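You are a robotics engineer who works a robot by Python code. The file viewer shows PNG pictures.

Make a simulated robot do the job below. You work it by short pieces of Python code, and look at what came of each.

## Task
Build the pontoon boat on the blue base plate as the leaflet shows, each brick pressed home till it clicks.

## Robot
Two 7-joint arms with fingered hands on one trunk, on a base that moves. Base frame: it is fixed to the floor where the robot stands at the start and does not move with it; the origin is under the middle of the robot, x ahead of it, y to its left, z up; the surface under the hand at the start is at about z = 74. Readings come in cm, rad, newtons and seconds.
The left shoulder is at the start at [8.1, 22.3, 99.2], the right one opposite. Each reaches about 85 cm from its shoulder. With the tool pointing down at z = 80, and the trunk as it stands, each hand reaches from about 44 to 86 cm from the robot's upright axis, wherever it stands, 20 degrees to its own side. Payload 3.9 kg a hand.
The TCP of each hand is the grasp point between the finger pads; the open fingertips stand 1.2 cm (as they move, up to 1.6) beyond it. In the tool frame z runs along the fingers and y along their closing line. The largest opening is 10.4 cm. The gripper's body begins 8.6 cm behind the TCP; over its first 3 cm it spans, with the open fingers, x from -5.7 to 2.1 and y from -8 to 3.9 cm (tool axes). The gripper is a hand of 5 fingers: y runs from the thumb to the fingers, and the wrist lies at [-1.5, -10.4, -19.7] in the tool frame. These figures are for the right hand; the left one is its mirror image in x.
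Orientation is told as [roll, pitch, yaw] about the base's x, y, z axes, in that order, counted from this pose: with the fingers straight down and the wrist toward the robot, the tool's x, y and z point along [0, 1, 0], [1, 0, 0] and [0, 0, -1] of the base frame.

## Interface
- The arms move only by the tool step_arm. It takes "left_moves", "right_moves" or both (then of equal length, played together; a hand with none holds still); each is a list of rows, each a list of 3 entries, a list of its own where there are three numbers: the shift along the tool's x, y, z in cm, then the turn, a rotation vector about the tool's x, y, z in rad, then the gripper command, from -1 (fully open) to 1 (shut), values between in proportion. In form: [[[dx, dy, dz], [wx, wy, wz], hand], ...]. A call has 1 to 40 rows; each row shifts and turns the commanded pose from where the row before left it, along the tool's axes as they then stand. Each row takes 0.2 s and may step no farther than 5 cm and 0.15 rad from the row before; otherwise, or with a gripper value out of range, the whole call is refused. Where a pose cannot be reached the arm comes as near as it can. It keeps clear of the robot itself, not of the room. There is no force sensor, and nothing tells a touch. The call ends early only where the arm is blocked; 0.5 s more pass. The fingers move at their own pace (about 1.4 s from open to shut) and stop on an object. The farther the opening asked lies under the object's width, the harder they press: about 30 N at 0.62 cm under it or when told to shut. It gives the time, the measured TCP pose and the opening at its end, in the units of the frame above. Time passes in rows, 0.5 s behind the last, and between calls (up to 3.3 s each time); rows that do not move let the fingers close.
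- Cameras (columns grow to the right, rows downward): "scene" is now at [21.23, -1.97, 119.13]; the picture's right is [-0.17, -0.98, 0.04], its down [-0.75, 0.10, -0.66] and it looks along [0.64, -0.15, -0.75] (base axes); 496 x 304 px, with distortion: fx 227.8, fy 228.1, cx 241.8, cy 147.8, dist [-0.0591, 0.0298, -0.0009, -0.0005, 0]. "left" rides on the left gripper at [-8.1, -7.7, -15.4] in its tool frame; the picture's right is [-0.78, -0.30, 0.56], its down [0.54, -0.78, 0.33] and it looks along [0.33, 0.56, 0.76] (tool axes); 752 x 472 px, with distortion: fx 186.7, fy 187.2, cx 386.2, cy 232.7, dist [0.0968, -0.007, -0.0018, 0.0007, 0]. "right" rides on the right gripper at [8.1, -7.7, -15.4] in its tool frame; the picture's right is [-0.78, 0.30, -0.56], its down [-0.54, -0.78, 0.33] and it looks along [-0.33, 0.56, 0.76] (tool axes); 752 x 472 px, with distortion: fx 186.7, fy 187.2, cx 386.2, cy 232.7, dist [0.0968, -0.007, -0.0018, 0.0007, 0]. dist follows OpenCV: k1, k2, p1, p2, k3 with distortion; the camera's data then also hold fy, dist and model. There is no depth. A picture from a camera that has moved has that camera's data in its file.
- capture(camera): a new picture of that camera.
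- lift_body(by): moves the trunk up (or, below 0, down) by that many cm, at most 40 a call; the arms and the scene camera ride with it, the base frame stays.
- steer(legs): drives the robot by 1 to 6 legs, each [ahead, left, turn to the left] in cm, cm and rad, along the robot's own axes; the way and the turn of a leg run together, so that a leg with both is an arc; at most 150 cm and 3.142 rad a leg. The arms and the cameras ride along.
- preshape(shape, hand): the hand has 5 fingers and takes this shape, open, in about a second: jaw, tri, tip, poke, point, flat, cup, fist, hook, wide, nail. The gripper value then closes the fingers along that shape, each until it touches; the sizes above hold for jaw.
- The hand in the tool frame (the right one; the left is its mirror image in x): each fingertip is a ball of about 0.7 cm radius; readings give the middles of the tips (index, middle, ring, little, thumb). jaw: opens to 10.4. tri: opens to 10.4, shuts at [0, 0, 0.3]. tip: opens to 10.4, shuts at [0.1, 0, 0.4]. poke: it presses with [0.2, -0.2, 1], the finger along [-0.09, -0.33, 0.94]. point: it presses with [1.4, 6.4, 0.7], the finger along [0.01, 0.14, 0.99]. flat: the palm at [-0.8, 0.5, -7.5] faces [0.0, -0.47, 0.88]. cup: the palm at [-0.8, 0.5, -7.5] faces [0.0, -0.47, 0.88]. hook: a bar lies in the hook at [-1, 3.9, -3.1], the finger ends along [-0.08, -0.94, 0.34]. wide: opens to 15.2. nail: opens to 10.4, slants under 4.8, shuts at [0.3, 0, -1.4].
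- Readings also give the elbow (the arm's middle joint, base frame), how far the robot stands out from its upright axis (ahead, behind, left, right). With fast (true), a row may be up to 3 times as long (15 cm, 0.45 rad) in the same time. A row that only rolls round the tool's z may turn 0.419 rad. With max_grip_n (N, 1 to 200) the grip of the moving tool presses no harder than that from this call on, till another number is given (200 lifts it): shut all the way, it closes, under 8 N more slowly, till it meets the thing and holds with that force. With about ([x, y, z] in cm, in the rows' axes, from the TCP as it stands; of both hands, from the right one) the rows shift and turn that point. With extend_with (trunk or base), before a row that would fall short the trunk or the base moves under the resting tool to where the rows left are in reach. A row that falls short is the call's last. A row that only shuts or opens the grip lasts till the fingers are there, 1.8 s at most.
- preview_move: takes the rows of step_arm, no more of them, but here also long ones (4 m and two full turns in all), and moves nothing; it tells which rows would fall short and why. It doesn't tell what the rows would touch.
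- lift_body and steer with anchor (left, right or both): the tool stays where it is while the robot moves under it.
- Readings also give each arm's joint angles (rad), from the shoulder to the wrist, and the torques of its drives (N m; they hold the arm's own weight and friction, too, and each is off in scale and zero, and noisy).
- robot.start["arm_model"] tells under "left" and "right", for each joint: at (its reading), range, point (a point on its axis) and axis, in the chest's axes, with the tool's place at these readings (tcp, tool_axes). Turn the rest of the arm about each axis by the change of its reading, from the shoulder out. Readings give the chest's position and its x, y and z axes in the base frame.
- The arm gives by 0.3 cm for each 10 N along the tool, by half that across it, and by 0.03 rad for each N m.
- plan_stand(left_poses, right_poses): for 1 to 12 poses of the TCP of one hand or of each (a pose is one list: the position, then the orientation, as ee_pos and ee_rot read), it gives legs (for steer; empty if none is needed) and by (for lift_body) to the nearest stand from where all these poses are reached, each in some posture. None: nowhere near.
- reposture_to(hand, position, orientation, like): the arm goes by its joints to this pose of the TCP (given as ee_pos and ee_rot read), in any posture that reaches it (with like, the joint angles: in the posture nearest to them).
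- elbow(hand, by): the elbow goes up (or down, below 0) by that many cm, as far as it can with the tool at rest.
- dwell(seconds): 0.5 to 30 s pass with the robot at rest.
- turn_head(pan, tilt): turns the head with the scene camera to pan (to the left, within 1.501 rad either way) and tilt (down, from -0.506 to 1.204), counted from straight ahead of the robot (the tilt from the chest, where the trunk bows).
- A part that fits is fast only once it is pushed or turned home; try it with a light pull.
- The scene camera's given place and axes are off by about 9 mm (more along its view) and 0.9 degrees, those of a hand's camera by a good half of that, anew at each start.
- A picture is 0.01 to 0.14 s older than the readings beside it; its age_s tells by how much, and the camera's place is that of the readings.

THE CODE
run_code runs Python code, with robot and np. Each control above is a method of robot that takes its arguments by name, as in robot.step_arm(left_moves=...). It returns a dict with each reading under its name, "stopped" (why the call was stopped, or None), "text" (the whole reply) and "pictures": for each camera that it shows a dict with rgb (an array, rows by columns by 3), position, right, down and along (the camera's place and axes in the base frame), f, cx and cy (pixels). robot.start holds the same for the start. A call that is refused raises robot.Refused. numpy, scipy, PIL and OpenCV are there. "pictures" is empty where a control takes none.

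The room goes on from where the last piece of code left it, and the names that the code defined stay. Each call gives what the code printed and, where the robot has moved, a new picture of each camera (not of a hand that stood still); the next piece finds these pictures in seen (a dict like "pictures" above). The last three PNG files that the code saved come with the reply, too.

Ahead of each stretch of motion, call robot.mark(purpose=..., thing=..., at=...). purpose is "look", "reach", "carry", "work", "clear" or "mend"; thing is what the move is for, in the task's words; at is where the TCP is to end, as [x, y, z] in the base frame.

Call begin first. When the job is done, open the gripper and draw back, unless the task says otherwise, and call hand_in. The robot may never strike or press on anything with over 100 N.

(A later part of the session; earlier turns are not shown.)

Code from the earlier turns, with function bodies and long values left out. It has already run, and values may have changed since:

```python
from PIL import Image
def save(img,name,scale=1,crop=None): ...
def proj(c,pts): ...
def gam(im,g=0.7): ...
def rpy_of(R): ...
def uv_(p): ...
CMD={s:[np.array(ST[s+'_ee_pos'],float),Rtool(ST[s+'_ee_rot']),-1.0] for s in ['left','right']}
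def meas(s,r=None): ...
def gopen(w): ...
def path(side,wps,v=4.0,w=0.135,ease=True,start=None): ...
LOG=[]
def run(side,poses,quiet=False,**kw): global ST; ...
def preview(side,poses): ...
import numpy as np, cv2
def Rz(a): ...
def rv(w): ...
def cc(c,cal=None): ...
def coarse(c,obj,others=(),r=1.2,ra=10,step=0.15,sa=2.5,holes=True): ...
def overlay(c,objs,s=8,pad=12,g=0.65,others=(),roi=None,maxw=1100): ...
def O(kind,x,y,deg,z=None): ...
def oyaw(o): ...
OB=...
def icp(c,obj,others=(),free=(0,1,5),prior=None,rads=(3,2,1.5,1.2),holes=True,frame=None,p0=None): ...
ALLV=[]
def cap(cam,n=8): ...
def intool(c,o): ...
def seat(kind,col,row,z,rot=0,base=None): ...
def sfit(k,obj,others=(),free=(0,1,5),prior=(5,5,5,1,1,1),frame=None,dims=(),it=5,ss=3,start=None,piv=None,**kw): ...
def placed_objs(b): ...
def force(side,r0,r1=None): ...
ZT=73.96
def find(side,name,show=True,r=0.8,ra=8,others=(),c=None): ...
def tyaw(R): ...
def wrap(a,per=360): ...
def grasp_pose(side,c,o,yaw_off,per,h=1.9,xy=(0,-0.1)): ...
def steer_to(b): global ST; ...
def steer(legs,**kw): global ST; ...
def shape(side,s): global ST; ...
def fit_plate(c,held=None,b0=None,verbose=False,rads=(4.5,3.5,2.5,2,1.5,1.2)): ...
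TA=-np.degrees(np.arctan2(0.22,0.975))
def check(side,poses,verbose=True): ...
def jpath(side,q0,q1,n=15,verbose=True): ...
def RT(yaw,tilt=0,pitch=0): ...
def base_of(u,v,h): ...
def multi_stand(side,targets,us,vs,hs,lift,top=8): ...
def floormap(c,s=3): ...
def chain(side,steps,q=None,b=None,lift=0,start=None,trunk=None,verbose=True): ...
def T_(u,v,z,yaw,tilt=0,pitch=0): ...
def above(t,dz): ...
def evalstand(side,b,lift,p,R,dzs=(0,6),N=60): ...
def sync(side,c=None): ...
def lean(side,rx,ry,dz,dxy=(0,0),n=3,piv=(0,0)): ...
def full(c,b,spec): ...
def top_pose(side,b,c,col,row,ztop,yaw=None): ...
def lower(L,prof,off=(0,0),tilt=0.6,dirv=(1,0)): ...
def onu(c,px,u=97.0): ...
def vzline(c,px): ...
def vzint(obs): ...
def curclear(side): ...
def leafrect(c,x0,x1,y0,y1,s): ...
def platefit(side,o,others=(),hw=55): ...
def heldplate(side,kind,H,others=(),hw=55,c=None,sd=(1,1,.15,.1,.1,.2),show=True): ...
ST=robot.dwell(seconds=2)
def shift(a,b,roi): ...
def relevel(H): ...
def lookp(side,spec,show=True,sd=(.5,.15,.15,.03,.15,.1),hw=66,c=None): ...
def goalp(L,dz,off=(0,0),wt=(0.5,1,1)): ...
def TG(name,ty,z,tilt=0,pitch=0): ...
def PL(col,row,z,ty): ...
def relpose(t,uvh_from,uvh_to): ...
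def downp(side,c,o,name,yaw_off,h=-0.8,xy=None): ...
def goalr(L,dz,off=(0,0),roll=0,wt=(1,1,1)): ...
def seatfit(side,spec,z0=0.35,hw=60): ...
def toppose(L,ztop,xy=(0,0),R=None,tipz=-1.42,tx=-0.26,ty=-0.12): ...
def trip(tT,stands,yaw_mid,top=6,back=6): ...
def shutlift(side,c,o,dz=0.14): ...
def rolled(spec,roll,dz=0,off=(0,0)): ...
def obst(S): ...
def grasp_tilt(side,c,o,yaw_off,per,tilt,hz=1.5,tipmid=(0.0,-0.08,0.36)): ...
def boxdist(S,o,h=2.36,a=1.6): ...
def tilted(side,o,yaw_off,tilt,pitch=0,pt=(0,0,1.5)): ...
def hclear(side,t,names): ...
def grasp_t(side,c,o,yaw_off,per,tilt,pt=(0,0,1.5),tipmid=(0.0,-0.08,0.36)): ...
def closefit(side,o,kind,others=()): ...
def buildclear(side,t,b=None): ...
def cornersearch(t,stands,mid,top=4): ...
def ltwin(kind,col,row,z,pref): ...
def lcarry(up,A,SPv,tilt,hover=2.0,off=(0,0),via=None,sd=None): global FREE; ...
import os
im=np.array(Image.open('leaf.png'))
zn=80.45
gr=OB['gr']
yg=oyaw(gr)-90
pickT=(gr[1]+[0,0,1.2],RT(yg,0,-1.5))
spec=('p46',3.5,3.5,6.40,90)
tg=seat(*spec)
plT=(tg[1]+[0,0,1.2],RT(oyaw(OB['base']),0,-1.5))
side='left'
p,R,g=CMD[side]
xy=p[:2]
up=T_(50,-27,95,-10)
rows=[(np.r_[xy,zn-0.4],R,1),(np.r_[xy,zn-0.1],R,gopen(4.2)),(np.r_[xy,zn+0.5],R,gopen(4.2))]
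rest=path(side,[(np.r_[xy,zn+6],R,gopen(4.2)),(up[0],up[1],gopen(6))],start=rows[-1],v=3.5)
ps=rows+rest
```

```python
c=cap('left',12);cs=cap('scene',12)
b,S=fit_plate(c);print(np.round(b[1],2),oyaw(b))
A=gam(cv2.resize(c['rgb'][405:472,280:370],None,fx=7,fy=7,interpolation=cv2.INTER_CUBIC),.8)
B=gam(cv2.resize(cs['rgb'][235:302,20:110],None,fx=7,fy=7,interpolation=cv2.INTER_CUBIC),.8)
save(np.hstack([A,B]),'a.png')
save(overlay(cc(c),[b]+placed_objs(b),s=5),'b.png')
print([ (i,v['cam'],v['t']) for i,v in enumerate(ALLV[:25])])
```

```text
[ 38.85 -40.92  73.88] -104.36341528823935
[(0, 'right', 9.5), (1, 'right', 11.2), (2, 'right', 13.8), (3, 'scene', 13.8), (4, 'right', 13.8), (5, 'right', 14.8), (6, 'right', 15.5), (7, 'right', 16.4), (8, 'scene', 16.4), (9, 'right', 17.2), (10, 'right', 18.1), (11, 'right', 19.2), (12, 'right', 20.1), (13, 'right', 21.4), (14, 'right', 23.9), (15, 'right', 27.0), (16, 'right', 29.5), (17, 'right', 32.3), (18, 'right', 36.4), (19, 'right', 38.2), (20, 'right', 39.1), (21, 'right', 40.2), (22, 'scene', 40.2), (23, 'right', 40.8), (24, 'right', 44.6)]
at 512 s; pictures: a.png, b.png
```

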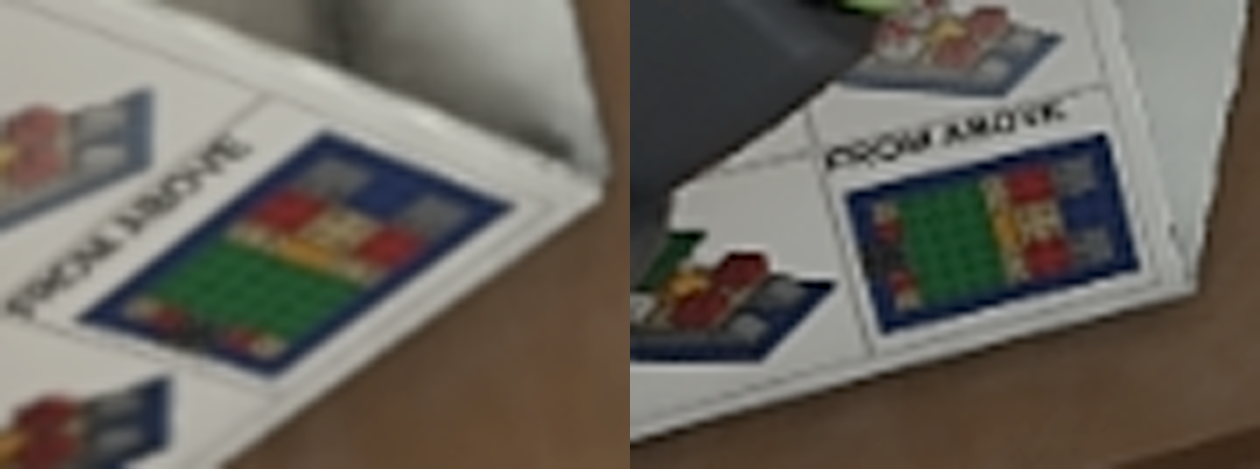

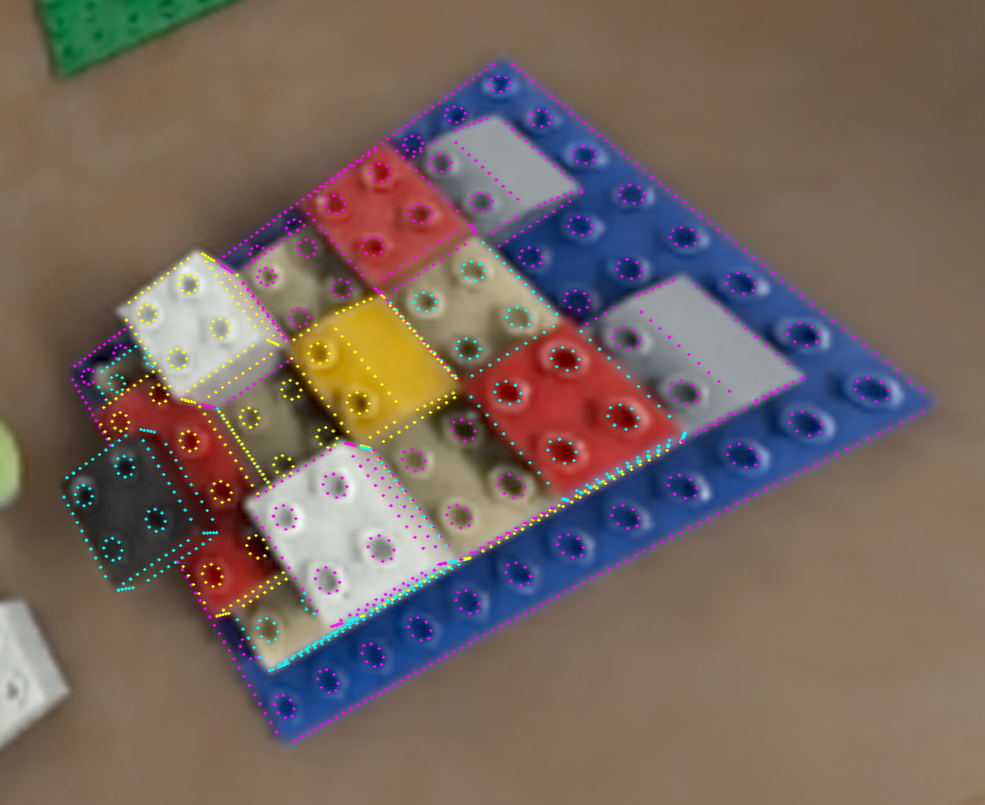

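```python
gr=OB['gr'];yg=oyaw(gr)-180
pickT=(gr[1]+[0,0,1.2],RT(yg,0,-0.8))
plT=(tg[1]+[0,0,1.2],RT(oyaw(OB['base'])+90,0,-0.8))
print(yg,oyaw(OB['base'])+90,uv_(pickT[0]),uv_(plT[0]))
res=[]
for u in (-8,-4,0,4):
  for v in (-26.3,-34,-42):
    for h in (-6,-16,-26):
        mid=(above(pickT,12)[0]*.5+above(plT,4)[0]*.5,RT((yg+oyaw(OB['base'])+90)/2))
        w,q=chain('left',[('base',(u,v,h)),('hover',[above(pickT,3.5)]),('pick',[pickT]),('lift',[above(pickT,4),mid,above(plT,3)]),('place',[plT])],verbose=False)
        res.append((u,v,h,np.round(w,2),np.round(q,2)))
for r in res: print(r)
```

```text
-122.51285866337264 -14.552226139656241 [ 65.5117175  -34.62481341] [ 47.13756605 -28.05033088]
(-8, -26.3, -6, array([15.26, 16.92,  0.9 ,  0.  ]), array([ 1.3 , -0.39, -1.37,  0.03,  0.85, -1.13,  0.66]))
(-8, -26.3, -16, array([13.48, 17.94,  0.68,  0.03]), array([ 1.14,  0.56, -1.49,  1.67,  0.5 , -1.34,  1.48]))
(-8, -26.3, -26, array([13.84, 17.94,  0.8 ,  0.  ]), array([ 1.3 , -0.09, -1.18,  0.03,  0.73, -1.33,  0.7 ]))
(-8, -34, -6, array([17.2 , 17.94,  0.78,  0.  ]), array([ 1.31, -0.23, -1.25,  0.03,  0.92, -1.16,  0.44]))
(-8, -34, -16, array([14.09, 17.94,  0.6 ,  0.  ]), array([ 0.99,  0.77, -1.32,  1.8 ,  0.47, -1.3 ,  1.36]))
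(-8, -34, -26, array([1.239e+01, 1.794e+01, 4.400e-01, 1.000e-02]), array([ 0.82,  0.99, -1.17,  1.95,  0.44, -1.34,  1.43]))
(-8, -42, -6, array([17.68, 17.94,  0.72,  0.  ]), array([ 1.32, -0.03, -1.13,  0.03,  1.03, -1.16,  0.15]))
(-8, -42, -16, array([15.37, 17.94,  0.55,  0.  ]), array([ 0.86,  0.98, -1.19,  1.88,  0.49, -1.19,  1.26]))
(-8, -42, -26, array([14.18, 17.94,  0.4 ,  0.  ]), array([ 0.58,  1.2 , -0.96,  2.01,  0.46, -1.18,  1.36]))
(-4, -26.3, -6, array([12.77, 16.98,  0.72,  0.  ]), array([ 1.08,  0.37, -1.45,  1.65,  0.44, -1.4 ,  1.4 ]))
(-4, -26.3, -16, array([12.72, 17.94,  0.78,  0.  ]), array([ 1.28, -0.31, -1.23,  0.03,  0.67, -1.33,  0.75]))
(-4, -26.3, -26, array([12.1 , 17.94,  0.91,  0.  ]), array([ 1.27, -0.16, -1.11,  0.03,  0.58, -1.42,  0.78]))
(-4, -34, -6, array([15.64, 17.94,  0.78,  0.  ]), array([ 1.3 , -0.27, -1.19,  0.03,  0.8 , -1.25,  0.48]))
(-4, -34, -16, array([14.77, 17.94,  0.9 ,  0.  ]), array([ 1.29, -0.12, -1.2 ,  0.03,  0.85, -1.34,  0.5 ]))
(-4, -34, -26, array([10.03, 17.94,  0.25,  0.  ]), array([ 0.76,  1.01, -1.17,  2.08,  0.38, -1.42,  1.51]))
(-4, -42, -6, array([17.68, 17.94,  0.85,  0.  ]), array([ 1.31, -0.05, -1.05,  0.03,  0.93, -1.26,  0.16]))
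(-4, -42, -16, array([13.58, 17.94,  0.38,  0.  ]), array([ 0.78,  1.02, -1.17,  2.02,  0.43, -1.25,  1.33]))
(-4, -42, -26, array([16.69, 17.94,  1.1 ,  0.  ]), array([ 1.25,  0.33, -0.75,  0.03,  0.83, -1.4 ,  0.06]))
(0, -26.3, -6, array([10.03, 17.19,  0.54,  0.  ]), array([ 0.99,  0.38, -1.4 ,  1.79,  0.36, -1.51,  1.42]))
(0, -26.3, -16, array([ 9.55, 17.94,  0.88,  0.  ]), array([ 1.25, -0.37, -1.17,  0.03,  0.54, -1.43,  0.84]))
(0, -26.3, -26, array([ 5.89, 17.94,  0.17,  0.  ]), array([ 0.84,  0.77, -1.28,  2.06,  0.33, -1.63,  1.61]))
(0, -34, -6, array([12.86, 17.94,  0.9 ,  0.  ]), array([ 1.27, -0.32, -1.13,  0.03,  0.68, -1.35,  0.54]))
(0, -34, -16, array([12.16, 17.94,  1.02,  0.  ]), array([ 1.26, -0.18, -1.03,  0.03,  0.6 , -1.43,  0.57]))
(0, -34, -26, array([ 7.44, 17.94,  0.07,  0.  ]), array([ 0.71,  1.01, -1.18,  2.2 ,  0.32, -1.5 ,  1.58]))
(0, -42, -6, array([13.19, 17.94,  0.36,  0.  ]), array([ 0.85,  0.84, -1.25,  2.02,  0.4 , -1.31,  1.27]))
(0, -42, -16, array([11.37, 17.94,  0.2 ,  0.  ]), array([ 0.71,  1.05, -1.15,  2.15,  0.37, -1.32,  1.4 ]))
(0, -42, -26, array([10.02, 17.94,  0.04,  0.19]), array([ 0.59,  1.29, -1.15,  2.27,  0.33, -1.28,  1.61]))
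(4, -26.3, -6, array([ 7.31, 17.49,  0.36,  0.  ]), array([ 0.92,  0.39, -1.39,  1.91,  0.29, -1.61,  1.45]))
(4, -26.3, -16, array([ 6.68, 17.94,  0.98,  0.  ]), array([ 1.23, -0.4 , -1.57,  0.03,  0.94, -1.49,  0.86]))
(4, -26.3, -26, array([ 3.35, 17.94,  0.  ,  0.2 ]), array([ 0.75,  0.73, -1.24,  2.17,  0.25, -1.74,  1.63]))
(4, -34, -6, array([ 8.97, 17.94,  0.26,  0.  ]), array([ 0.85,  0.63, -1.32,  2.06,  0.3 , -1.53,  1.39]))
(4, -34, -16, array([ 9.31, 17.94,  1.13,  0.  ]), array([ 1.22, -0.26, -0.98,  0.03,  0.45, -1.52,  0.68]))
(4, -34, -26, array([ 5.2 , 17.94,  0.  ,  0.15]), array([ 0.64,  1.  , -1.19,  2.3 ,  0.25, -1.6 ,  1.63]))
(4, -42, -6, array([13.29, 17.94,  1.11,  0.  ]), array([ 1.26, -0.11, -0.91,  0.03,  0.72, -1.42,  0.23]))
(4, -42, -16, array([12.38, 17.94,  1.23,  0.  ]), array([ 1.24,  0.06, -0.79,  0.03,  0.66, -1.48,  0.22]))
(4, -42, -26, array([ 7.9 , 17.94,  0.  ,  0.07]), array([ 0.55,  1.31, -1.2 ,  2.38,  0.24, -1.35,  1.7 ]))
at 512 s; pictures: none, as the robot has not moved
```

```python
st=[]
for s_,p_,R_,r in LOG:
    b_=r['robot x, y, heading'];t_=(round(uv_(b_)[0]),round(uv_(b_)[1]),round(np.degrees(b_[2])-TA))
    if not st or st[-1][0]!=t_: st.append((t_,s_,r['time_s'],r['stands out']))
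for s_ in st: print(s_)
```

```text
((12, 12, 5), 'right', 8.2, [60.0, 40.4, 33.6, 52.7])
((14, 3, 5), 'right', 57.5, [71.0, 40.3, 33.8, 39.3])
((18, 4, -15), 'left', 99.8, [53.5, 36.2, 64.1, 60.3])
((-3, -21, -22), 'left', 114.4, [60.5, 36.2, 38.5, 60.5])
((24, 10, -30), 'left', 137.2, [53.5, 36.3, 60.0, 60.3])
((-3, -22, -22), 'left', 149.8, [60.4, 36.1, 35.3, 60.5])
((1, 4, 5), 'left', 169.1, [62.6, 36.2, 58.2, 60.3])
((-2, -24, -12), 'left', 198.9, [54.4, 36.1, 46.6, 60.4])
((24, 5, -30), 'left', 220.2, [53.5, 36.0, 61.9, 60.2])
((-1, -24, -12), 'left', 235.6, [56.8, 36.2, 41.8, 60.5])
((23, 6, -30), 'left', 257.4, [53.5, 36.4, 62.9, 60.2])
((-1, -25, -12), 'left', 273.8, [57.5, 36.1, 38.5, 60.5])
((9, 4, 11), 'right', 292.6, [58.8, 36.1, 48.8, 54.6])
((27, 0, 31), 'right', 350.6, [66.2, 36.1, 48.9, 44.4])
((-2, -18, 10), 'right', 361.0, [58.7, 36.1, 48.7, 59.9])
((11, 1, 5), 'left', 377.0, [59.3, 36.1, 59.2, 60.3])
((-9, -26, -6), 'left', 390.7, [60.3, 36.1, 41.6, 60.5])
((11, -2, 8), 'right', 403.2, [68.9, 36.1, 47.9, 49.7])
((23, 1, 29), 'right', 421.9, [63.2, 36.1, 48.0, 46.5])
((-2, -10, 8), 'right', 432.8, [59.5, 36.2, 47.9, 57.0])
((-3, 2, 14), 'left', 445.8, [64.8, 36.3, 51.5, 61.4])
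((-8, -27, -6), 'left', 457.3, [62.8, 36.2, 37.9, 61.6])
((8, 3, 14), 'left', 470.0, [67.8, 36.2, 51.4, 61.4])
((-10, -27, -6), 'left', 480.8, [58.9, 36.3, 42.3, 61.5])
((19, 3, 2), 'left', 495.0, [56.5, 36.3, 59.2, 61.3])
((-8, -26, -6), 'left', 506.9, [59.3, 36.4, 40.5, 61.5])
at 512 s; pictures: none, as the robot has not moved
```

```python
np.set_printoptions(suppress=True)
yg=oyaw(gr)
pickT=(gr[1]+[0,0,1.2],RT(yg,0,-0.8))
mid=(above(pickT,12)[0]*.5+above(plT,4)[0]*.5,RT((yg+oyaw(OB['base'])+90)/2))
print('LEFT')
for u in (-8,-2,2):
  for v in (-42,-52,-62):
    for h in (-6,6,18):
        w,q=chain('left',[('base',(u,v,h)),('hover',[above(pickT,3.5)]),('pick',[pickT]),('lift',[above(pickT,4),mid,above(plT,3)]),('place',[plT])],verbose=False)
        print(u,v,h,np.round(w,2),np.round(q,2))
print('RIGHT')
for u in (-8,-4,0):
  for v in (-18,-26.3,-34):
    for h in (-6,6):
        w,q=chain('right',[('base',(u,v,h)),('hover',[above(pickT,14),above(pickT,3.5)]),('pick',[pickT]),('lift',[above(pickT,4),mid,above(plT,3)]),('place',[plT])],verbose=False)
        print(u,v,h,np.round(w,2),np.round(q,2))
```

```text
LEFT
-8 -42 -6 [20.89 22.39  0.4   0.07] [ 1.05  0.76 -1.37  1.72  0.54 -1.15  1.19]
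-8 -42 6 [20.89 22.39  0.59  0.02] [ 1.16  0.48 -1.48  1.52  0.61 -1.07  1.1 ]
-8 -42 18 [14.1  14.82  1.27  0.  ] [ 1.29  0.2  -1.66  1.29  0.75 -0.93  1.04]
-8 -52 -6 [18.23 22.39  0.73  0.  ] [ 1.3   0.22 -0.54  0.03  0.77 -1.17 -0.24]
-8 -52 6 [19.67 22.39  0.58  0.  ] [ 1.32 -0.   -0.68  0.03  0.8  -1.06 -0.2 ]
-8 -52 18 [20.89 22.39  0.75  0.  ] [ 1.31 -0.22  0.34  0.03 -0.26 -0.94 -0.21]
-8 -62 -6 [20.89 22.39  0.27  0.  ] [ 0.89  1.16 -1.19  1.65  0.81 -0.79  0.79]
-8 -62 6 [17.03 22.39  0.51  0.  ] [ 1.3   0.21 -0.66  0.03  1.03 -1.05 -0.5 ]
-8 -62 18 [20.18 22.39  0.67  0.  ] [ 1.32 -0.01 -0.91  0.03  1.19 -0.93 -0.47]
-2 -42 -6 [20.63 22.39  0.92  0.  ] [ 1.29 -0.07 -0.5   0.03  0.37 -1.3   0.17]
-2 -42 6 [20.89 22.39  0.76  0.  ] [ 1.3  -0.27  0.26  0.03 -0.43 -1.2   0.14]
-2 -42 18 [12.51 13.85  0.49  0.  ] [ 1.37  0.31 -1.82  1.58  0.67 -0.98  1.29]
-2 -52 -6 [20.89 22.39  0.07  0.  ] [ 0.81  1.09 -1.18  1.96  0.53 -1.05  1.12]
-2 -52 6 [20.89 22.39  0.28  0.  ] [ 0.94  0.8  -1.25  1.79  0.58 -1.07  0.95]
-2 -52 18 [20.89 22.39  0.56  0.  ] [ 1.08  0.54 -1.38  1.59  0.65 -1.01  0.85]
-2 -62 -6 [20.89 22.39  0.    0.13] [ 0.7   1.3  -1.09  1.88  0.69 -0.79  0.94]
-2 -62 6 [20.89 22.39  0.22  0.01] [ 0.96  1.   -1.26  1.71  0.76 -0.85  0.76]
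-2 -62 18 [20.89 22.39  0.41  0.01] [ 1.08  0.7  -1.33  1.5   0.83 -0.86  0.59]
2 -42 -6 [17.33 22.39  0.05  0.  ] [ 0.83  0.86 -1.26  2.09  0.37 -1.34  1.31]
2 -42 6 [19.56 22.39  0.89  0.  ] [ 1.28 -0.29  0.2   0.03 -0.4  -1.29  0.17]
2 -42 18 [12.46 14.03  0.37  0.  ] [ 1.27  0.39 -1.73  1.75  0.57 -1.1   1.3 ]
2 -52 -6 [20.62 22.39  0.    0.27] [ 0.73  1.15 -1.16  2.1   0.46 -1.08  1.21]
2 -52 6 [20.79 22.39  0.1   0.04] [ 0.9   0.88 -1.27  1.94  0.52 -1.1   1.03]
2 -52 18 [20.89 22.39  0.49  0.  ] [ 1.28  0.63 -1.7   1.76  0.64 -0.94  1.12]
2 -62 -6 [20.89 22.39  0.    0.39] [ 0.64  1.4  -1.11  2.01  0.59 -0.77  1.08]
2 -62 6 [20.89 22.39  0.05  0.2 ] [ 0.85  1.09 -1.18  1.86  0.7  -0.88  0.81]
2 -62 18 [20.89 22.39  0.25  0.  ] [ 1.01  0.8  -1.3   1.67  0.77 -0.9   0.66]
RIGHT
-8 -18 -6 [21.05 20.99  0.69  0.  ] [ 1.32 -0.32 -1.56  0.03  1.23 -1.06  0.38]
-8 -18 6 [18.89 20.99  0.69  0.  ] [ 1.32 -0.14 -1.46  0.03  1.17 -1.17  0.4 ]
-8 -26.3 -6 [24.89 20.99  0.74  0.  ] [ 1.3  -0.4  -1.42  0.03  1.13 -1.    0.43]
-8 -26.3 6 [16.91 20.99  0.59  0.  ] [ 1.31 -0.33 -1.58  0.03  1.08 -1.16  0.66]
-8 -34 -6 [29.37 20.99  0.82  0.  ] [ 1.27 -0.06 -1.67  1.16  0.63 -1.18  1.38]
-8 -34 6 [20.92 20.99  0.57  0.  ] [ 1.3  -0.4  -1.56  0.03  1.09 -1.09  0.72]
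-4 -18 -6 [19.01 20.99  0.67  0.  ] [ 1.31 -0.35 -1.52  0.03  1.17 -1.16  0.41]
-4 -18 6 [17.07 20.99  0.82  0.  ] [ 1.31 -0.18 -1.48  0.03  1.16 -1.27  0.43]
-4 -26.3 -6 [24.3  20.99  0.61  0.  ] [ 1.3  -0.4  -1.76  0.03  1.51 -1.08  0.4 ]
-4 -26.3 6 [29.36 20.99  0.29  0.  ] [ 1.01  0.46 -1.36  1.72  0.4  -1.44  1.38]
-4 -34 -6 [29.37 20.99  0.62  0.  ] [ 1.18 -0.   -1.58  1.35  0.51 -1.32  1.41]
-4 -34 6 [29.37 20.99  0.35  0.02] [ 1.12  0.24 -1.49  1.54  0.45 -1.44  1.49]
0 -18 -6 [17.08 20.99  0.8   0.  ] [ 1.29 -0.38 -1.54  0.03  1.15 -1.25  0.44]
0 -18 6 [29.36 20.99  0.06  0.  ] [ 0.79  0.69 -1.16  1.98  0.33 -1.45  1.28]
0 -26.3 -6 [29.37 20.99  0.33  0.  ] [ 1.02  0.26 -1.43  1.69  0.37 -1.44  1.33]
0 -26.3 6 [12.24 20.99  0.82  0.  ] [ 1.27 -0.4  -1.56  0.03  1.02 -1.35  0.73]
0 -34 -6 [29.37 20.99  0.38  0.  ] [ 1.08  0.04 -1.52  1.51  0.4  -1.46  1.42]
0 -34 6 [19.95 20.99  0.74  0.  ] [ 1.29 -0.4  -1.75  0.03  1.4  -1.24  0.65]
at 512 s; pictures: none, as the robot has not moved
```

```python
gr=OB['gr'];yg=oyaw(gr)-90
robot.mark(purpose='reach',thing='green 4x6 plate',at=[float(gr[1][0]),float(gr[1][1]),75.2])
shape('left','tri')
steer([steer_to(base_of(4,-34,-10))]);sync('left');curclear('left')
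c,o=find('left','gr',r=1.5)
```

```text
[[-0.77, 5.79, 0.25], [0.94, 5.61, 0.43], [2.54, -0.7, -5.55], [3.6, -0.91, -6.21], [0.02, -5.95, 0.17]] 10.02
steer stopped: None base [ -3.22 -34.07] -23.1 uv [  4.4 -33.9]
left t 514.6 pos [ 51.95 -51.41  95.28] rpy [  0.     0.   -26.59] err [-0.09  0.5   0.28] [0.    0.    0.011] w 10.15 q [1.22, 0.372, -1.166, 1.543, 0.67, -1.433, 0.96] el [37.83, -16.13, 108.27]
right t 514.6 pos [ 21.28 -86.06 100.49] rpy [-0.06  0.17  3.78] err [-0.1   0.17  1.49] [-0.001  0.003 -0.001] w 4.18 q [0.969, 1.491, -0.873, 1.93, 1.581, -1.009, -0.054] el [-19.46, -86.75, 117.91]
now clear arm 13.1 hand 30.3
gr [ 56.33 -48.25  73.96] 57.7 med 2.3 rms 0.39
at 515 s; pictures: scene, right, left, find.png
```

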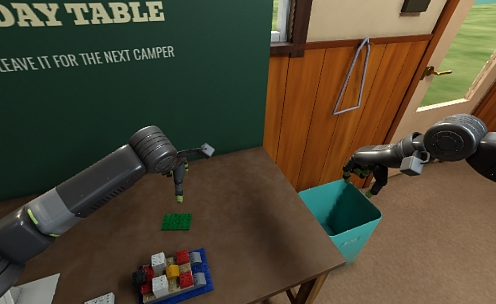

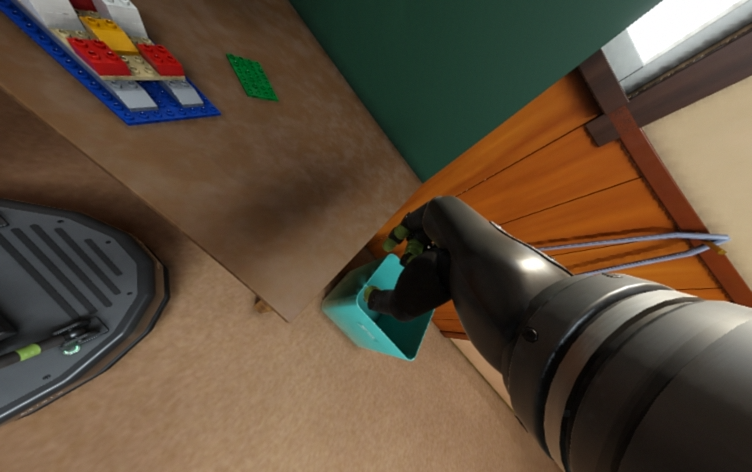

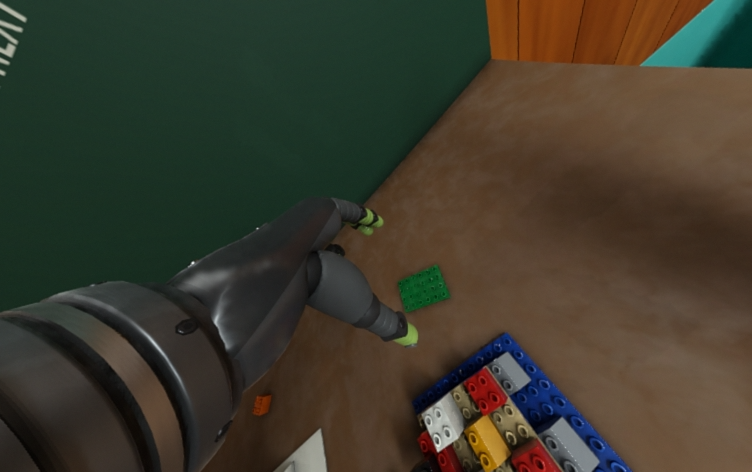

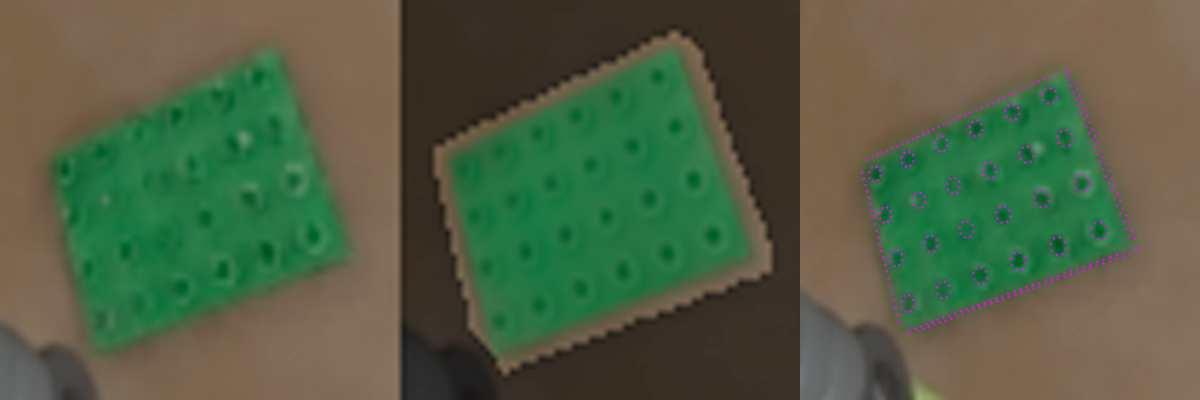

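```python
side='left'
pg,Rg=grasp_pose(side,c,o,-90,180,h=2.3,xy=(0,-0.12))
Rg=Rg@rv([np.radians(-1.2),0,0])
robot.mark(purpose='reach',thing='green 4x6 plate',at=[float(v) for v in pg])
ps=path(side,[(pg+[0,0,5],Rg,gopen(7.6)),(pg,Rg,gopen(7.6))],v=3.6)
if preview(side,ps):
    check(side,ps);run(side,ps,max_grip_n=10);FREE=LOG[-1][3]
    c,o=find(side,'gr')
    Tw=c['tp']+c['tips']@c['tR'].T;print('tips in plate',np.round((Tw-o[1])@o[2],2)[[0,1,4]].tolist(),c['tips'][[0,1,4]].tolist())
for s_,p_,R_,r in LOG:
    if 97<r['time_s']<116: print(s_,r['time_s'],r[s_+'_shape'],'cmdz %.2f'%p_[2],r[s_+'_ee_pos'],r[s_+'_ee_rot'],r[s_+'_grip_width'],np.array(r[s_+'_fingertips'])[[0,1,4]].tolist())
```

```text
7 rows: every row is in reach
clear arm 11.0 hand 25.0 | end arm 11.1 hand 25.1 | ikerr 0.000 margin 0.62 q end [ 0.98  0.37 -1.25  1.19  0.55 -0.89  0.8 ] elbow z 102
left t 516.5 pos [ 56.33 -48.48  76.29] rpy [ -0.11  -1.03 -32.49] err [-0.1  -0.17 -0.04] [-0.     0.004 -0.003] w 7.85 q [0.97, 0.379, -1.248, 1.189, 0.555, -0.887, 0.787] el [34.42, -14.62, 101.39]
gr [ 56.45 -48.28  73.94] 57.6 med 2.5 rms 0.44
tips in plate [[-1.02, -4.42, 2.08], [0.76, -4.41, 2.08], [-0.13, 4.65, 1.99]] [[-0.9, 4.5, 0.42], [0.88, 4.49, 0.41], [-0.02, -4.57, 0.34]]
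left 99.8 tri cmdz 100.58 [74.97, 24.44, 100.2] [0.003, -0.004, -1.595] 5.3 [[-0.79, 3.38, 0.4], [0.91, 3.27, 0.37], [-0.01, -3.42, 0.34]]
left 101.6 tri cmdz 80.46 [74.9, 25.32, 80.27] [0.002, -0.002, -1.623] 5.0 [[-0.86, 3.21, 0.4], [0.91, 3.17, 0.33], [0.0, -3.3, 0.33]]
left 104.5 tri cmdz 76.07 [74.68, 24.95, 75.86] [0.005, 0.0, -1.611] 2.42 [[-0.83, 1.9, 0.36], [0.99, 1.76, 0.45], [-0.06, -2.17, 0.3]]
left 107.5 tri cmdz 107.50 [75.01, 17.07, 107.27] [0.003, -0.004, -1.481] 2.4 [[-0.85, 1.79, 0.39], [0.88, 1.81, 0.53], [0.02, -2.28, 0.29]]
left 114.4 tri cmdz 79.29 [42.49, -44.77, 79.52] [0.002, -0.001, -0.241] 2.39 [[-0.85, 1.79, 0.39], [0.88, 1.81, 0.53], [0.02, -2.28, 0.29]]
left 115.7 tri cmdz 76.48 [42.44, -44.13, 76.92] [-0.008, -0.005, -0.234] 2.35 [[-0.85, 1.79, 0.39], [0.88, 1.81, 0.53], [0.02, -2.28, 0.29]]
at 517 s; pictures: scene, left, find.png
```

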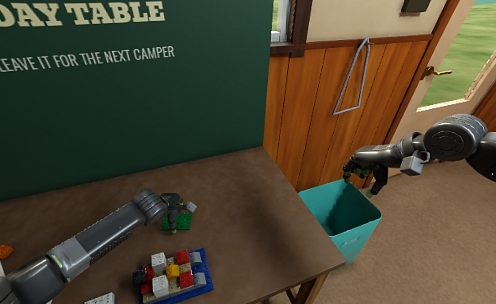

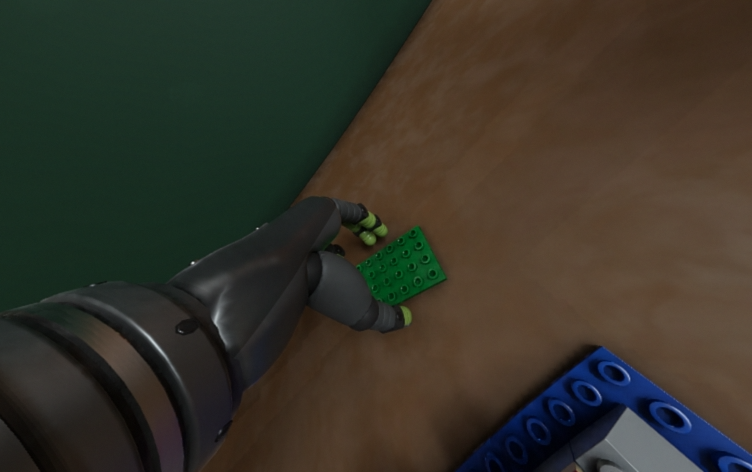

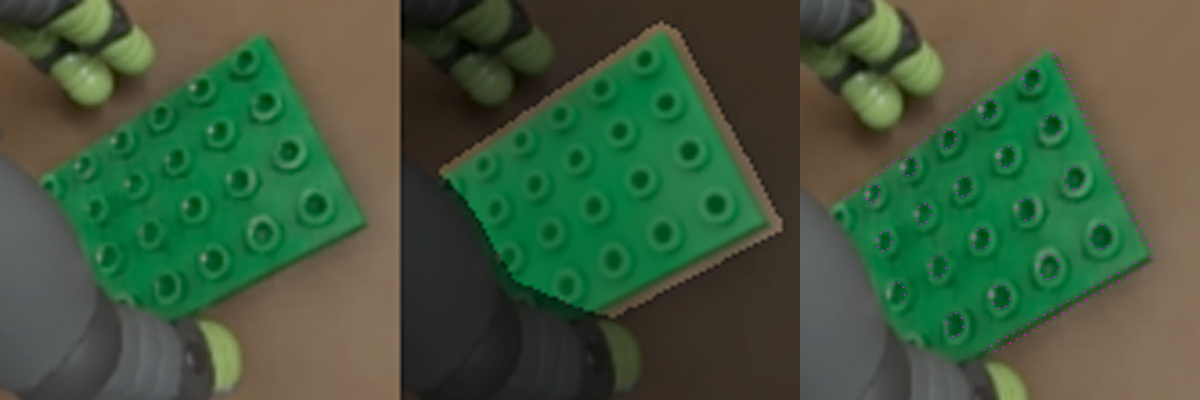

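```python
for s_,p_,R_,r in LOG:
    if 124<r['time_s']<150: print(s_,r['time_s'],r[s_+'_shape'],'cmdz %.2f'%p_[2],r[s_+'_ee_pos'],r[s_+'_ee_rot'],r[s_+'_grip_width'],np.array(r[s_+'_fingertips'])[[0,1,4]].tolist())
k=cc(c);u=proj(k,c['tp']);hw=60
save(gam(cv2.resize(c['rgb'][int(u[1]-hw):int(u[1]+hw),int(u[0]-hw):int(u[0]+hw)],None,fx=8,fy=8,interpolation=cv2.INTER_CUBIC),.6),'a.png')
print(c['tp'],meas('left')[0],np.degrees(rpy_of(c['tR'])))
```

```text
left 125.6 tri cmdz 107.50 [52.96, -20.12, 108.13] [-0.001, 0.002, -0.132] 7.86 [[-0.91, 4.6, 0.41], [0.75, 4.57, 0.44], [0.04, -4.7, 0.32]]
left 137.2 tip cmdz 80.46 [92.84, 14.77, 80.45] [0.003, 0.004, 0.313] 5.02 [[-0.06, 3.16, 0.38], [0.95, -0.43, -4.64], [0.04, -3.26, 0.28]]
left 139.7 tip cmdz 75.95 [92.85, 15.02, 76.01] [0.0, 0.002, 0.267] 2.81 [[0.04, 2.08, 0.28], [0.92, -0.39, -5.0], [-0.05, -2.03, 0.24]]
left 142.6 tip cmdz 107.00 [87.21, 4.75, 107.0] [-0.001, -0.006, -0.132] 2.67 [[-0.1, 2.09, 0.34], [0.94, -0.18, -5.86], [-0.05, -2.03, 0.24]]
left 149.8 tip cmdz 79.46 [41.1, -48.76, 79.7] [-0.001, -0.005, -0.22] 2.56 [[-0.06, 2.03, 0.39], [0.94, -0.18, -5.86], [-0.01, -2.14, 0.25]]
[ 56.32130565 -48.33511345  76.3547761 ] [ 56.33 -48.48  76.29] [ -0.10412788  -1.0196974  -32.49494194]
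at 517 s; pictures: a.png
```

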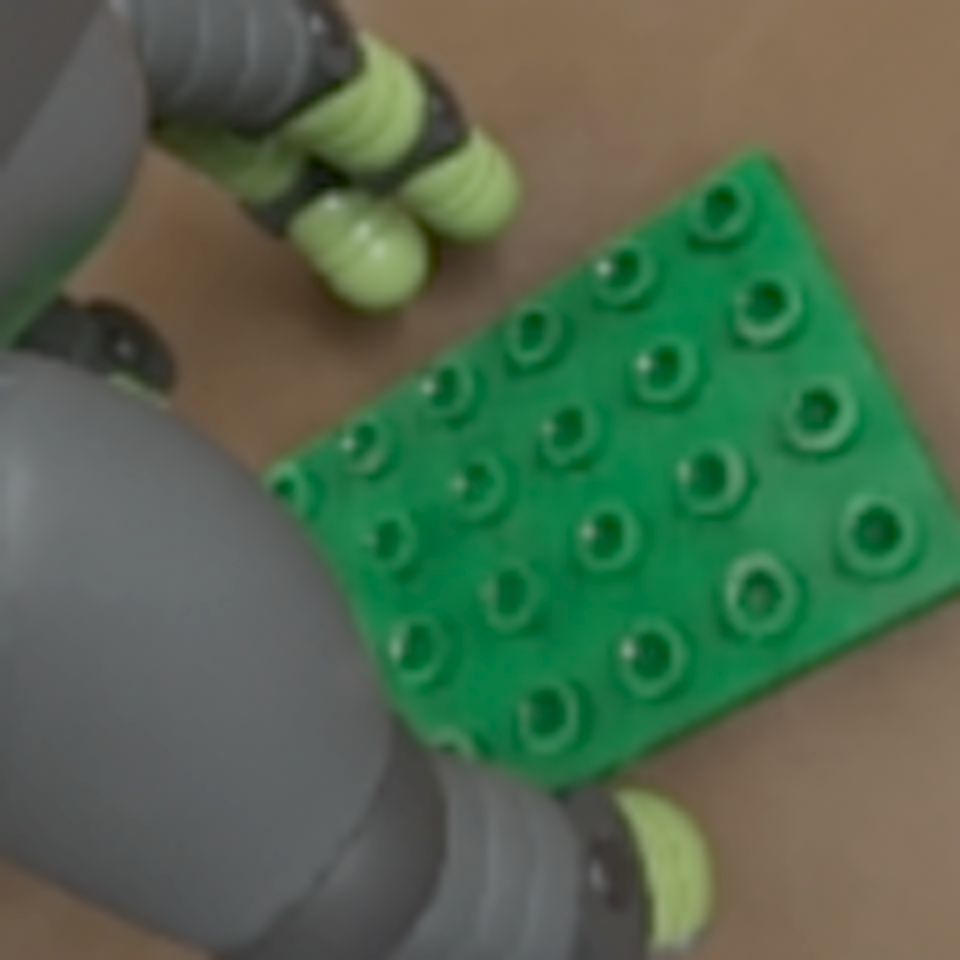

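```python
prev=None
for s_,p_,R_,r in LOG:
    if 165<r['time_s']<200:
        if abs(r['time_s']-171)<1.5 and prev is None: prev=r
        T=np.array(r[s_+'_fingertips']);p,R=meas(s_,r);Tw=p+T@R.T
        print(r['time_s'],r[s_+'_shape'],'cmdz %.2f'%p_[2],r[s_+'_ee_pos'],r[s_+'_ee_rot'],r[s_+'_grip_width'],T[[0,1,4],1:].tolist(),'tipz',np.round(Tw[[0,1,4],2]-ZT,2),force(s_,prev,r)[0] if prev else '')
print([(v['t'],round(v['tp'][2],2),round(v['ee'][0][2],2)) for v in ALLV if v['cam']=='left' and 165<v['t']<200])
```

```text
169.1 tri cmdz 99.14 [62.97, 42.96, 99.42] [0.001, 0.0, -0.287] 5.55 [[3.52, 0.42], [3.39, 0.41], [-3.59, 0.32]] tipz [25.04 25.05 25.14] 
170.7 tri cmdz 79.95 [63.17, 44.01, 80.13] [0.001, 0.0, -0.287] 4.98 [[3.19, 0.38], [3.24, 0.34], [-3.31, 0.31]] tipz [5.79 5.83 5.86] [0. 0. 0.]
172.6 tri cmdz 74.77 [63.17, 43.84, 75.3] [-0.001, 0.001, -0.287] 2.81 [[1.84, 0.39], [1.96, 0.4], [-2.37, 0.36]] tipz [0.95 0.94 0.98] [ 0.3  0.2 -2.5]
173.8 tri cmdz 77.17 [63.27, 43.77, 77.39] [0.001, -0.002, -0.287] 1.17 [[1.08, 0.37], [1.29, 0.39], [-1.42, 0.31]] tipz [3.06 3.04 3.12] [ 0.3  0.  -0.3]
175.6 tri cmdz 73.88 [63.09, 43.63, 75.13] [-0.001, -0.004, -0.304] 4.19 [[2.68, 0.41], [2.67, 0.46], [-2.99, 0.29]] tipz [0.77 0.72 0.87] [  2.9   0.7 -16.5]
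176.3 tri cmdz 73.88 [63.25, 43.6, 75.32] [-0.002, -0.008, -0.301] 3.45 [[2.57, 0.37], [1.82, 0.38], [-2.99, 0.29]] tipz [1.01 0.99 1.05] [ -0.2   0.2 -15.1]
177.8 tri cmdz 74.78 [63.01, 43.74, 75.17] [0.002, -0.006, -0.305] 2.15 [[1.3, 0.41], [1.25, 0.49], [-2.75, 0.28]] tipz [0.81 0.73 0.91] [-1.7  0.3 -4.2]
178.9 tri cmdz 76.28 [62.97, 43.78, 76.55] [0.002, -0.002, -0.306] 1.02 [[0.39, 0.3], [0.34, 0.18], [-1.37, 0.1]] tipz [2.29 2.41 2.49] [-0.6  0.5  0.6]
180.2 tri cmdz 78.80 [62.4, 43.91, 78.91] [0.001, 0.0, -0.274] 3.4 [[2.48, 0.44], [2.55, 0.3], [-2.61, 0.34]] tipz [4.51 4.65 4.61] [-0.8  0.8 -0.3]
182.4 nail cmdz 78.80 [62.39, 43.93, 78.91] [0.001, 0.0, -0.274] 4.2 [[2.79, -1.23], [-0.39, -4.75], [-2.86, -1.5]] tipz [6.18 9.7  6.45] [-0.4  0.7 -0.4]
183.8 nail cmdz 73.22 [62.27, 44.06, 73.58] [0.001, -0.001, -0.268] 4.18 [[2.79, -1.23], [-0.39, -4.75], [-2.86, -1.5]] tipz [0.85 4.37 1.12] [ 0.8  0.4 -2. ]
184.3 nail cmdz 72.87 [62.29, 44.06, 73.34] [0.001, -0.004, -0.267] 4.19 [[2.77, -1.4], [-0.39, -4.75], [-2.86, -1.5]] tipz [0.79 4.13 0.87] [-0.3  0.6 -4.3]
185.0 nail cmdz 72.87 [62.29, 44.05, 73.33] [-0.001, -0.004, -0.266] 2.94 [[1.99, -1.35], [-0.39, -4.75], [-2.42, -1.52]] tipz [0.73 4.12 0.88] [-2.   0.3 -2.9]
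186.4 nail cmdz 75.87 [62.3, 44.1, 76.06] [0.002, 0.001, -0.269] 2.49 [[1.94, -1.34], [-0.21, -5.6], [-2.21, -1.33]] tipz [3.44 7.7  3.43] [-1.4  0.5  0.3]
191.1 nail cmdz 107.00 [61.67, 37.25, 107.4] [0.001, -0.003, -0.395] 2.5 [[1.91, -1.38], [-0.3, -5.7], [-2.32, -1.36]] tipz [34.83 39.14 34.79] [ 4.1 -3.6 -1.6]
198.9 nail cmdz 79.31 [40.71, -35.28, 79.54] [-0.004, -0.002, -1.763] 2.44 [[1.87, -1.29], [-0.3, -5.7], [-2.2, -1.35]] tipz [ 6.87 11.28  6.93] [-2.6 -6.2  0.4]
[(170.7, np.float64(80.2), np.float64(80.13)), (172.6, np.float64(75.37), np.float64(75.3)), (173.8, np.float64(77.55), np.float64(77.39)), (175.6, np.float64(75.17), np.float64(75.13)), (175.6, np.float64(75.17), np.float64(75.13)), (176.3, np.float64(75.26), np.float64(75.32)), (177.8, np.float64(75.33), np.float64(75.17)), (177.8, np.float64(75.33), np.float64(75.17)), (178.9, np.float64(76.69), np.float64(76.55)), (182.4, np.float64(79.13), np.float64(78.91)), (183.8, np.float64(73.62), np.float64(73.58)), (184.3, np.float64(73.29), np.float64(73.34)), (185.0, np.float64(73.29), np.float64(73.33)), (186.4, np.float64(76.16), np.float64(76.06)), (186.4, np.float64(76.16), np.float64(76.06)), (188.4, np.float64(76.14), np.float64(76.04)), (191.1, np.float64(107.35), np.float64(107.4)), (193.7, np.float64(107.35), np.float64(107.37)), (193.7, np.float64(107.35), np.float64(107.37)), (193.7, np.float64(107.35), np.float64(107.37)), (198.9, np.float64(79.53), np.float64(79.54)), (198.9, np.float64(79.53), np.float64(79.54))]
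at 517 s; pictures: none, as the robot has not moved
```

```python
side='left'
p,R,g=CMD[side]
Tw=c['tp']+c['tips']@c['tR'].T;tp=(Tw-o[1])@o[2];mid_=(tp[0]+tp[1])/4+tp[4]/2
dxy=o[2]@np.array([-mid_[0],-mid_[1],0]);print(mid_,dxy)
dyaw=wrap(oyaw(o)-90-tyaw(c['tR']),180);print(dyaw)
Rn=Rz(np.radians(dyaw))@R@rv([np.radians(0.65),0,0])
g=gopen(6.9)
robot.mark(purpose='reach',thing='green 4x6 plate',at=[float(v) for v in p+dxy-[0,0,1.35]])
run(side,[(p+dxy-[0,0,0.3],Rn,g),(p+dxy-[0,0,0.8],Rn,g),(p+dxy-[0,0,1.15],Rn,g),(p+dxy-[0,0,1.35],Rn,g)],max_grip_n=10)
def gstat(img=True):
    global c,o
    c,o=platefit('left',o,hw=45)
    T=c['tips'];pm,Rm=meas('left');Tw=c['tp']+T@c['tR'].T
    print('F',*force('left',FREE),'tips',T[[0,1,4]].tolist(),'dist %.2f'%((T[0,1]+T[1,1])/2-T[4,1]),'tipz ee',np.round((pm+T@Rm.T)[[0,1,4],2]-ZT,2),'cam',np.round(Tw[[0,1,4],2]-ZT,2),'in plate',np.round((Tw-o[1])@o[2],2)[[0,1,4]].tolist())
gstat()
```

```text
[-0.12979738  0.11565411  2.03575959] [0.16718165 0.04768154 0.        ]
0.11569353848221908
left t 517.5 pos [ 56.72 -48.26  75.21] rpy [ -0.11  -0.52 -32.43] err [0.13 0.   0.23] [-0.001  0.002 -0.004] w 6.89 q [0.965, 0.358, -1.25, 1.136, 0.564, -0.86, 0.766] el [34.51, -14.98, 101.33]
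in hand [ 0.04 -0.13  1.45] tilt [ 0.1 -0. ] [ 56.52 -48.18  73.87] yaw 57.8 med 2.4 tips in plate [[-1.03, -4.09, 1.14], [-0.03, 3.92, 1.14]]
F [-0.1  0.1 -1.9] [ 0.02  0.11 -0.02 -0.03  0.11  0.08 -0.11] tips [[-0.97, 3.97, 0.37], [0.89, 3.99, 0.38], [-0.01, -4.04, 0.27]] dist 8.02 tipz ee [0.92 0.9  0.94] cam [1.04 1.03 1.05] in plate [[-1.03, -4.09, 1.14], [0.83, -4.11, 1.12], [-0.03, 3.92, 1.14]]
at 518 s; pictures: scene, left, held.png
```

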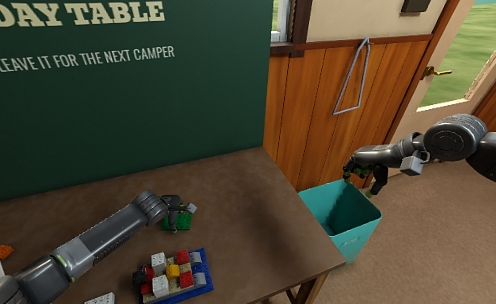

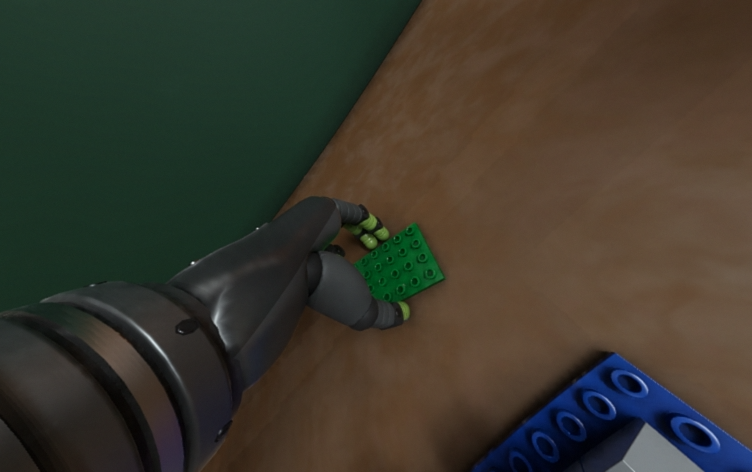

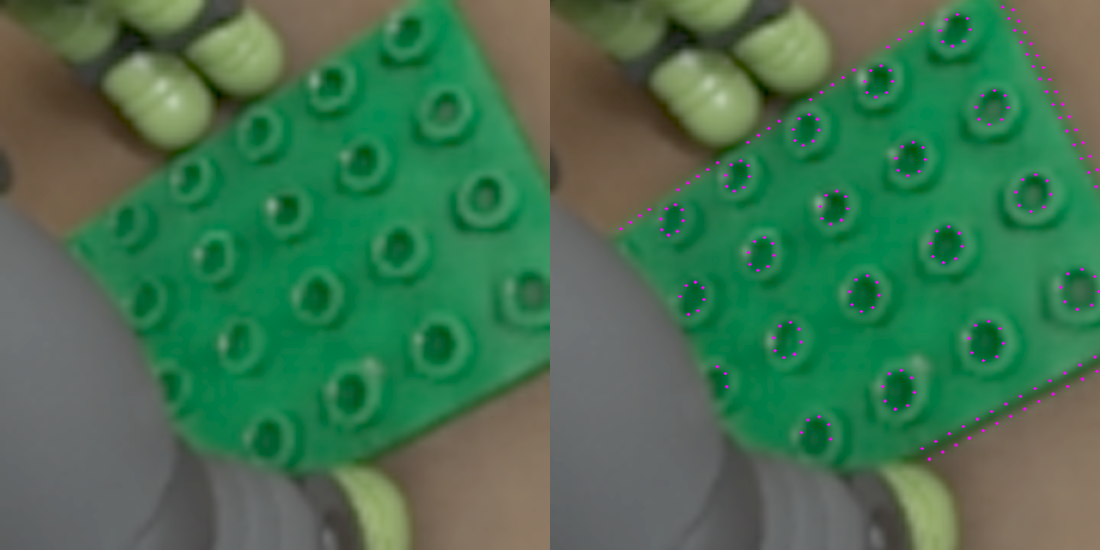

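```python
print(ST['time_s'],CMD['left'][0],CMD['left'][2],meas('left')[0],c['tp'],LOG[-1][3]['time_s'])
gstat()
```

```text
517.5 [ 56.59375061 -48.26435475  74.97603449] -0.32692307692307687 [ 56.72 -48.26  75.21] [ 56.59547731 -48.27864719  75.32577534] 517.5
in hand [ 0.04 -0.13  1.46] tilt [ 0.1 -0.1] [ 56.52 -48.18  73.87] yaw 57.8 med 2.4 tips in plate [[-1.03, -4.08, 1.14], [-0.03, 3.92, 1.15]]
F [-0.1  0.1 -1.9] [ 0.02  0.11 -0.02 -0.03  0.11  0.08 -0.11] tips [[-0.97, 3.97, 0.37], [0.89, 3.99, 0.38], [-0.01, -4.04, 0.27]] dist 8.02 tipz ee [0.92 0.9  0.94] cam [1.04 1.03 1.05] in plate [[-1.03, -4.08, 1.14], [0.83, -4.11, 1.12], [-0.03, 3.92, 1.15]]
at 518 s; pictures: held.png
```

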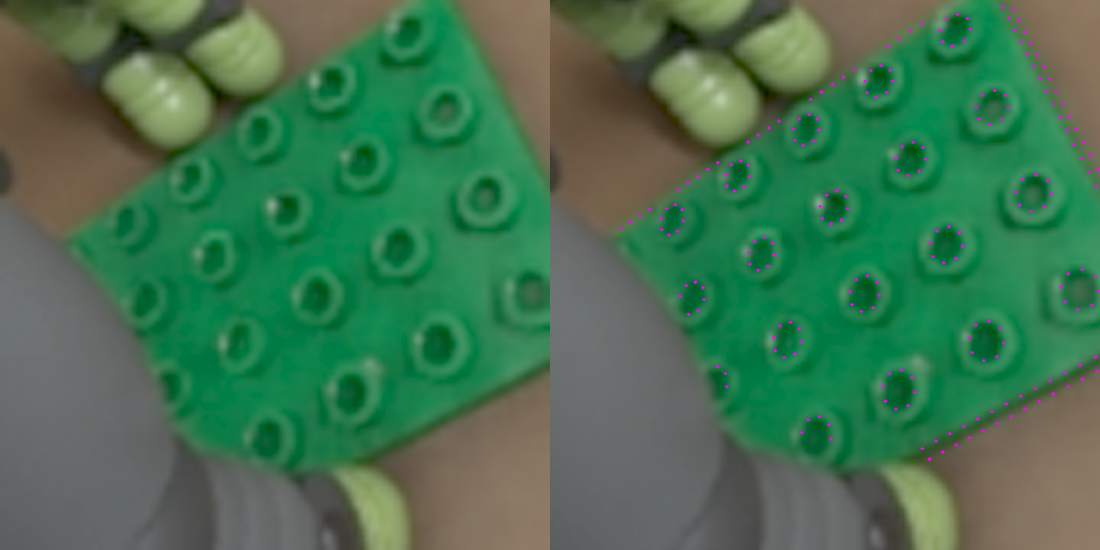

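```python
ct=[v for v in ALLV if v['cam']=='left' and abs(v['t']-175.6)<0.05][0];kt=cc(ct)
ot=O('p26',ct['tp'][0],ct['tp'][1],tyaw(ct['tR'])+90)
ot,s_=coarse(kt,ot,(),r=0.8,ra=6);ot,m=icp(kt,ot,(),rads=(2,1.5,1.2));ot,S=sfit(kt,ot,(),free=range(6),prior=[1,1,.1,.1,.1,.2],it=10)
print(np.round(ot[1],2),np.round(intool(ct,ot)[0],2),S.med)
ims=[]
for cx_,ox in((ct,ot),(c,o)):
    k=cc(cx_);u=proj(k,ox[1]+[0,0,.5]);roi=(int(u[0]-15),int(u[1]-50),int(u[0]+65),int(u[1]+45))
    ims.append(overlay(k,[ox],roi=roi,s=7.5,g=.55))
save(np.hstack(ims),'a.png')
```

```text
[62.9  43.82 73.83] [ 0.07 -0.28  1.34] 2.630341255338882
at 518 s; pictures: a.png
```

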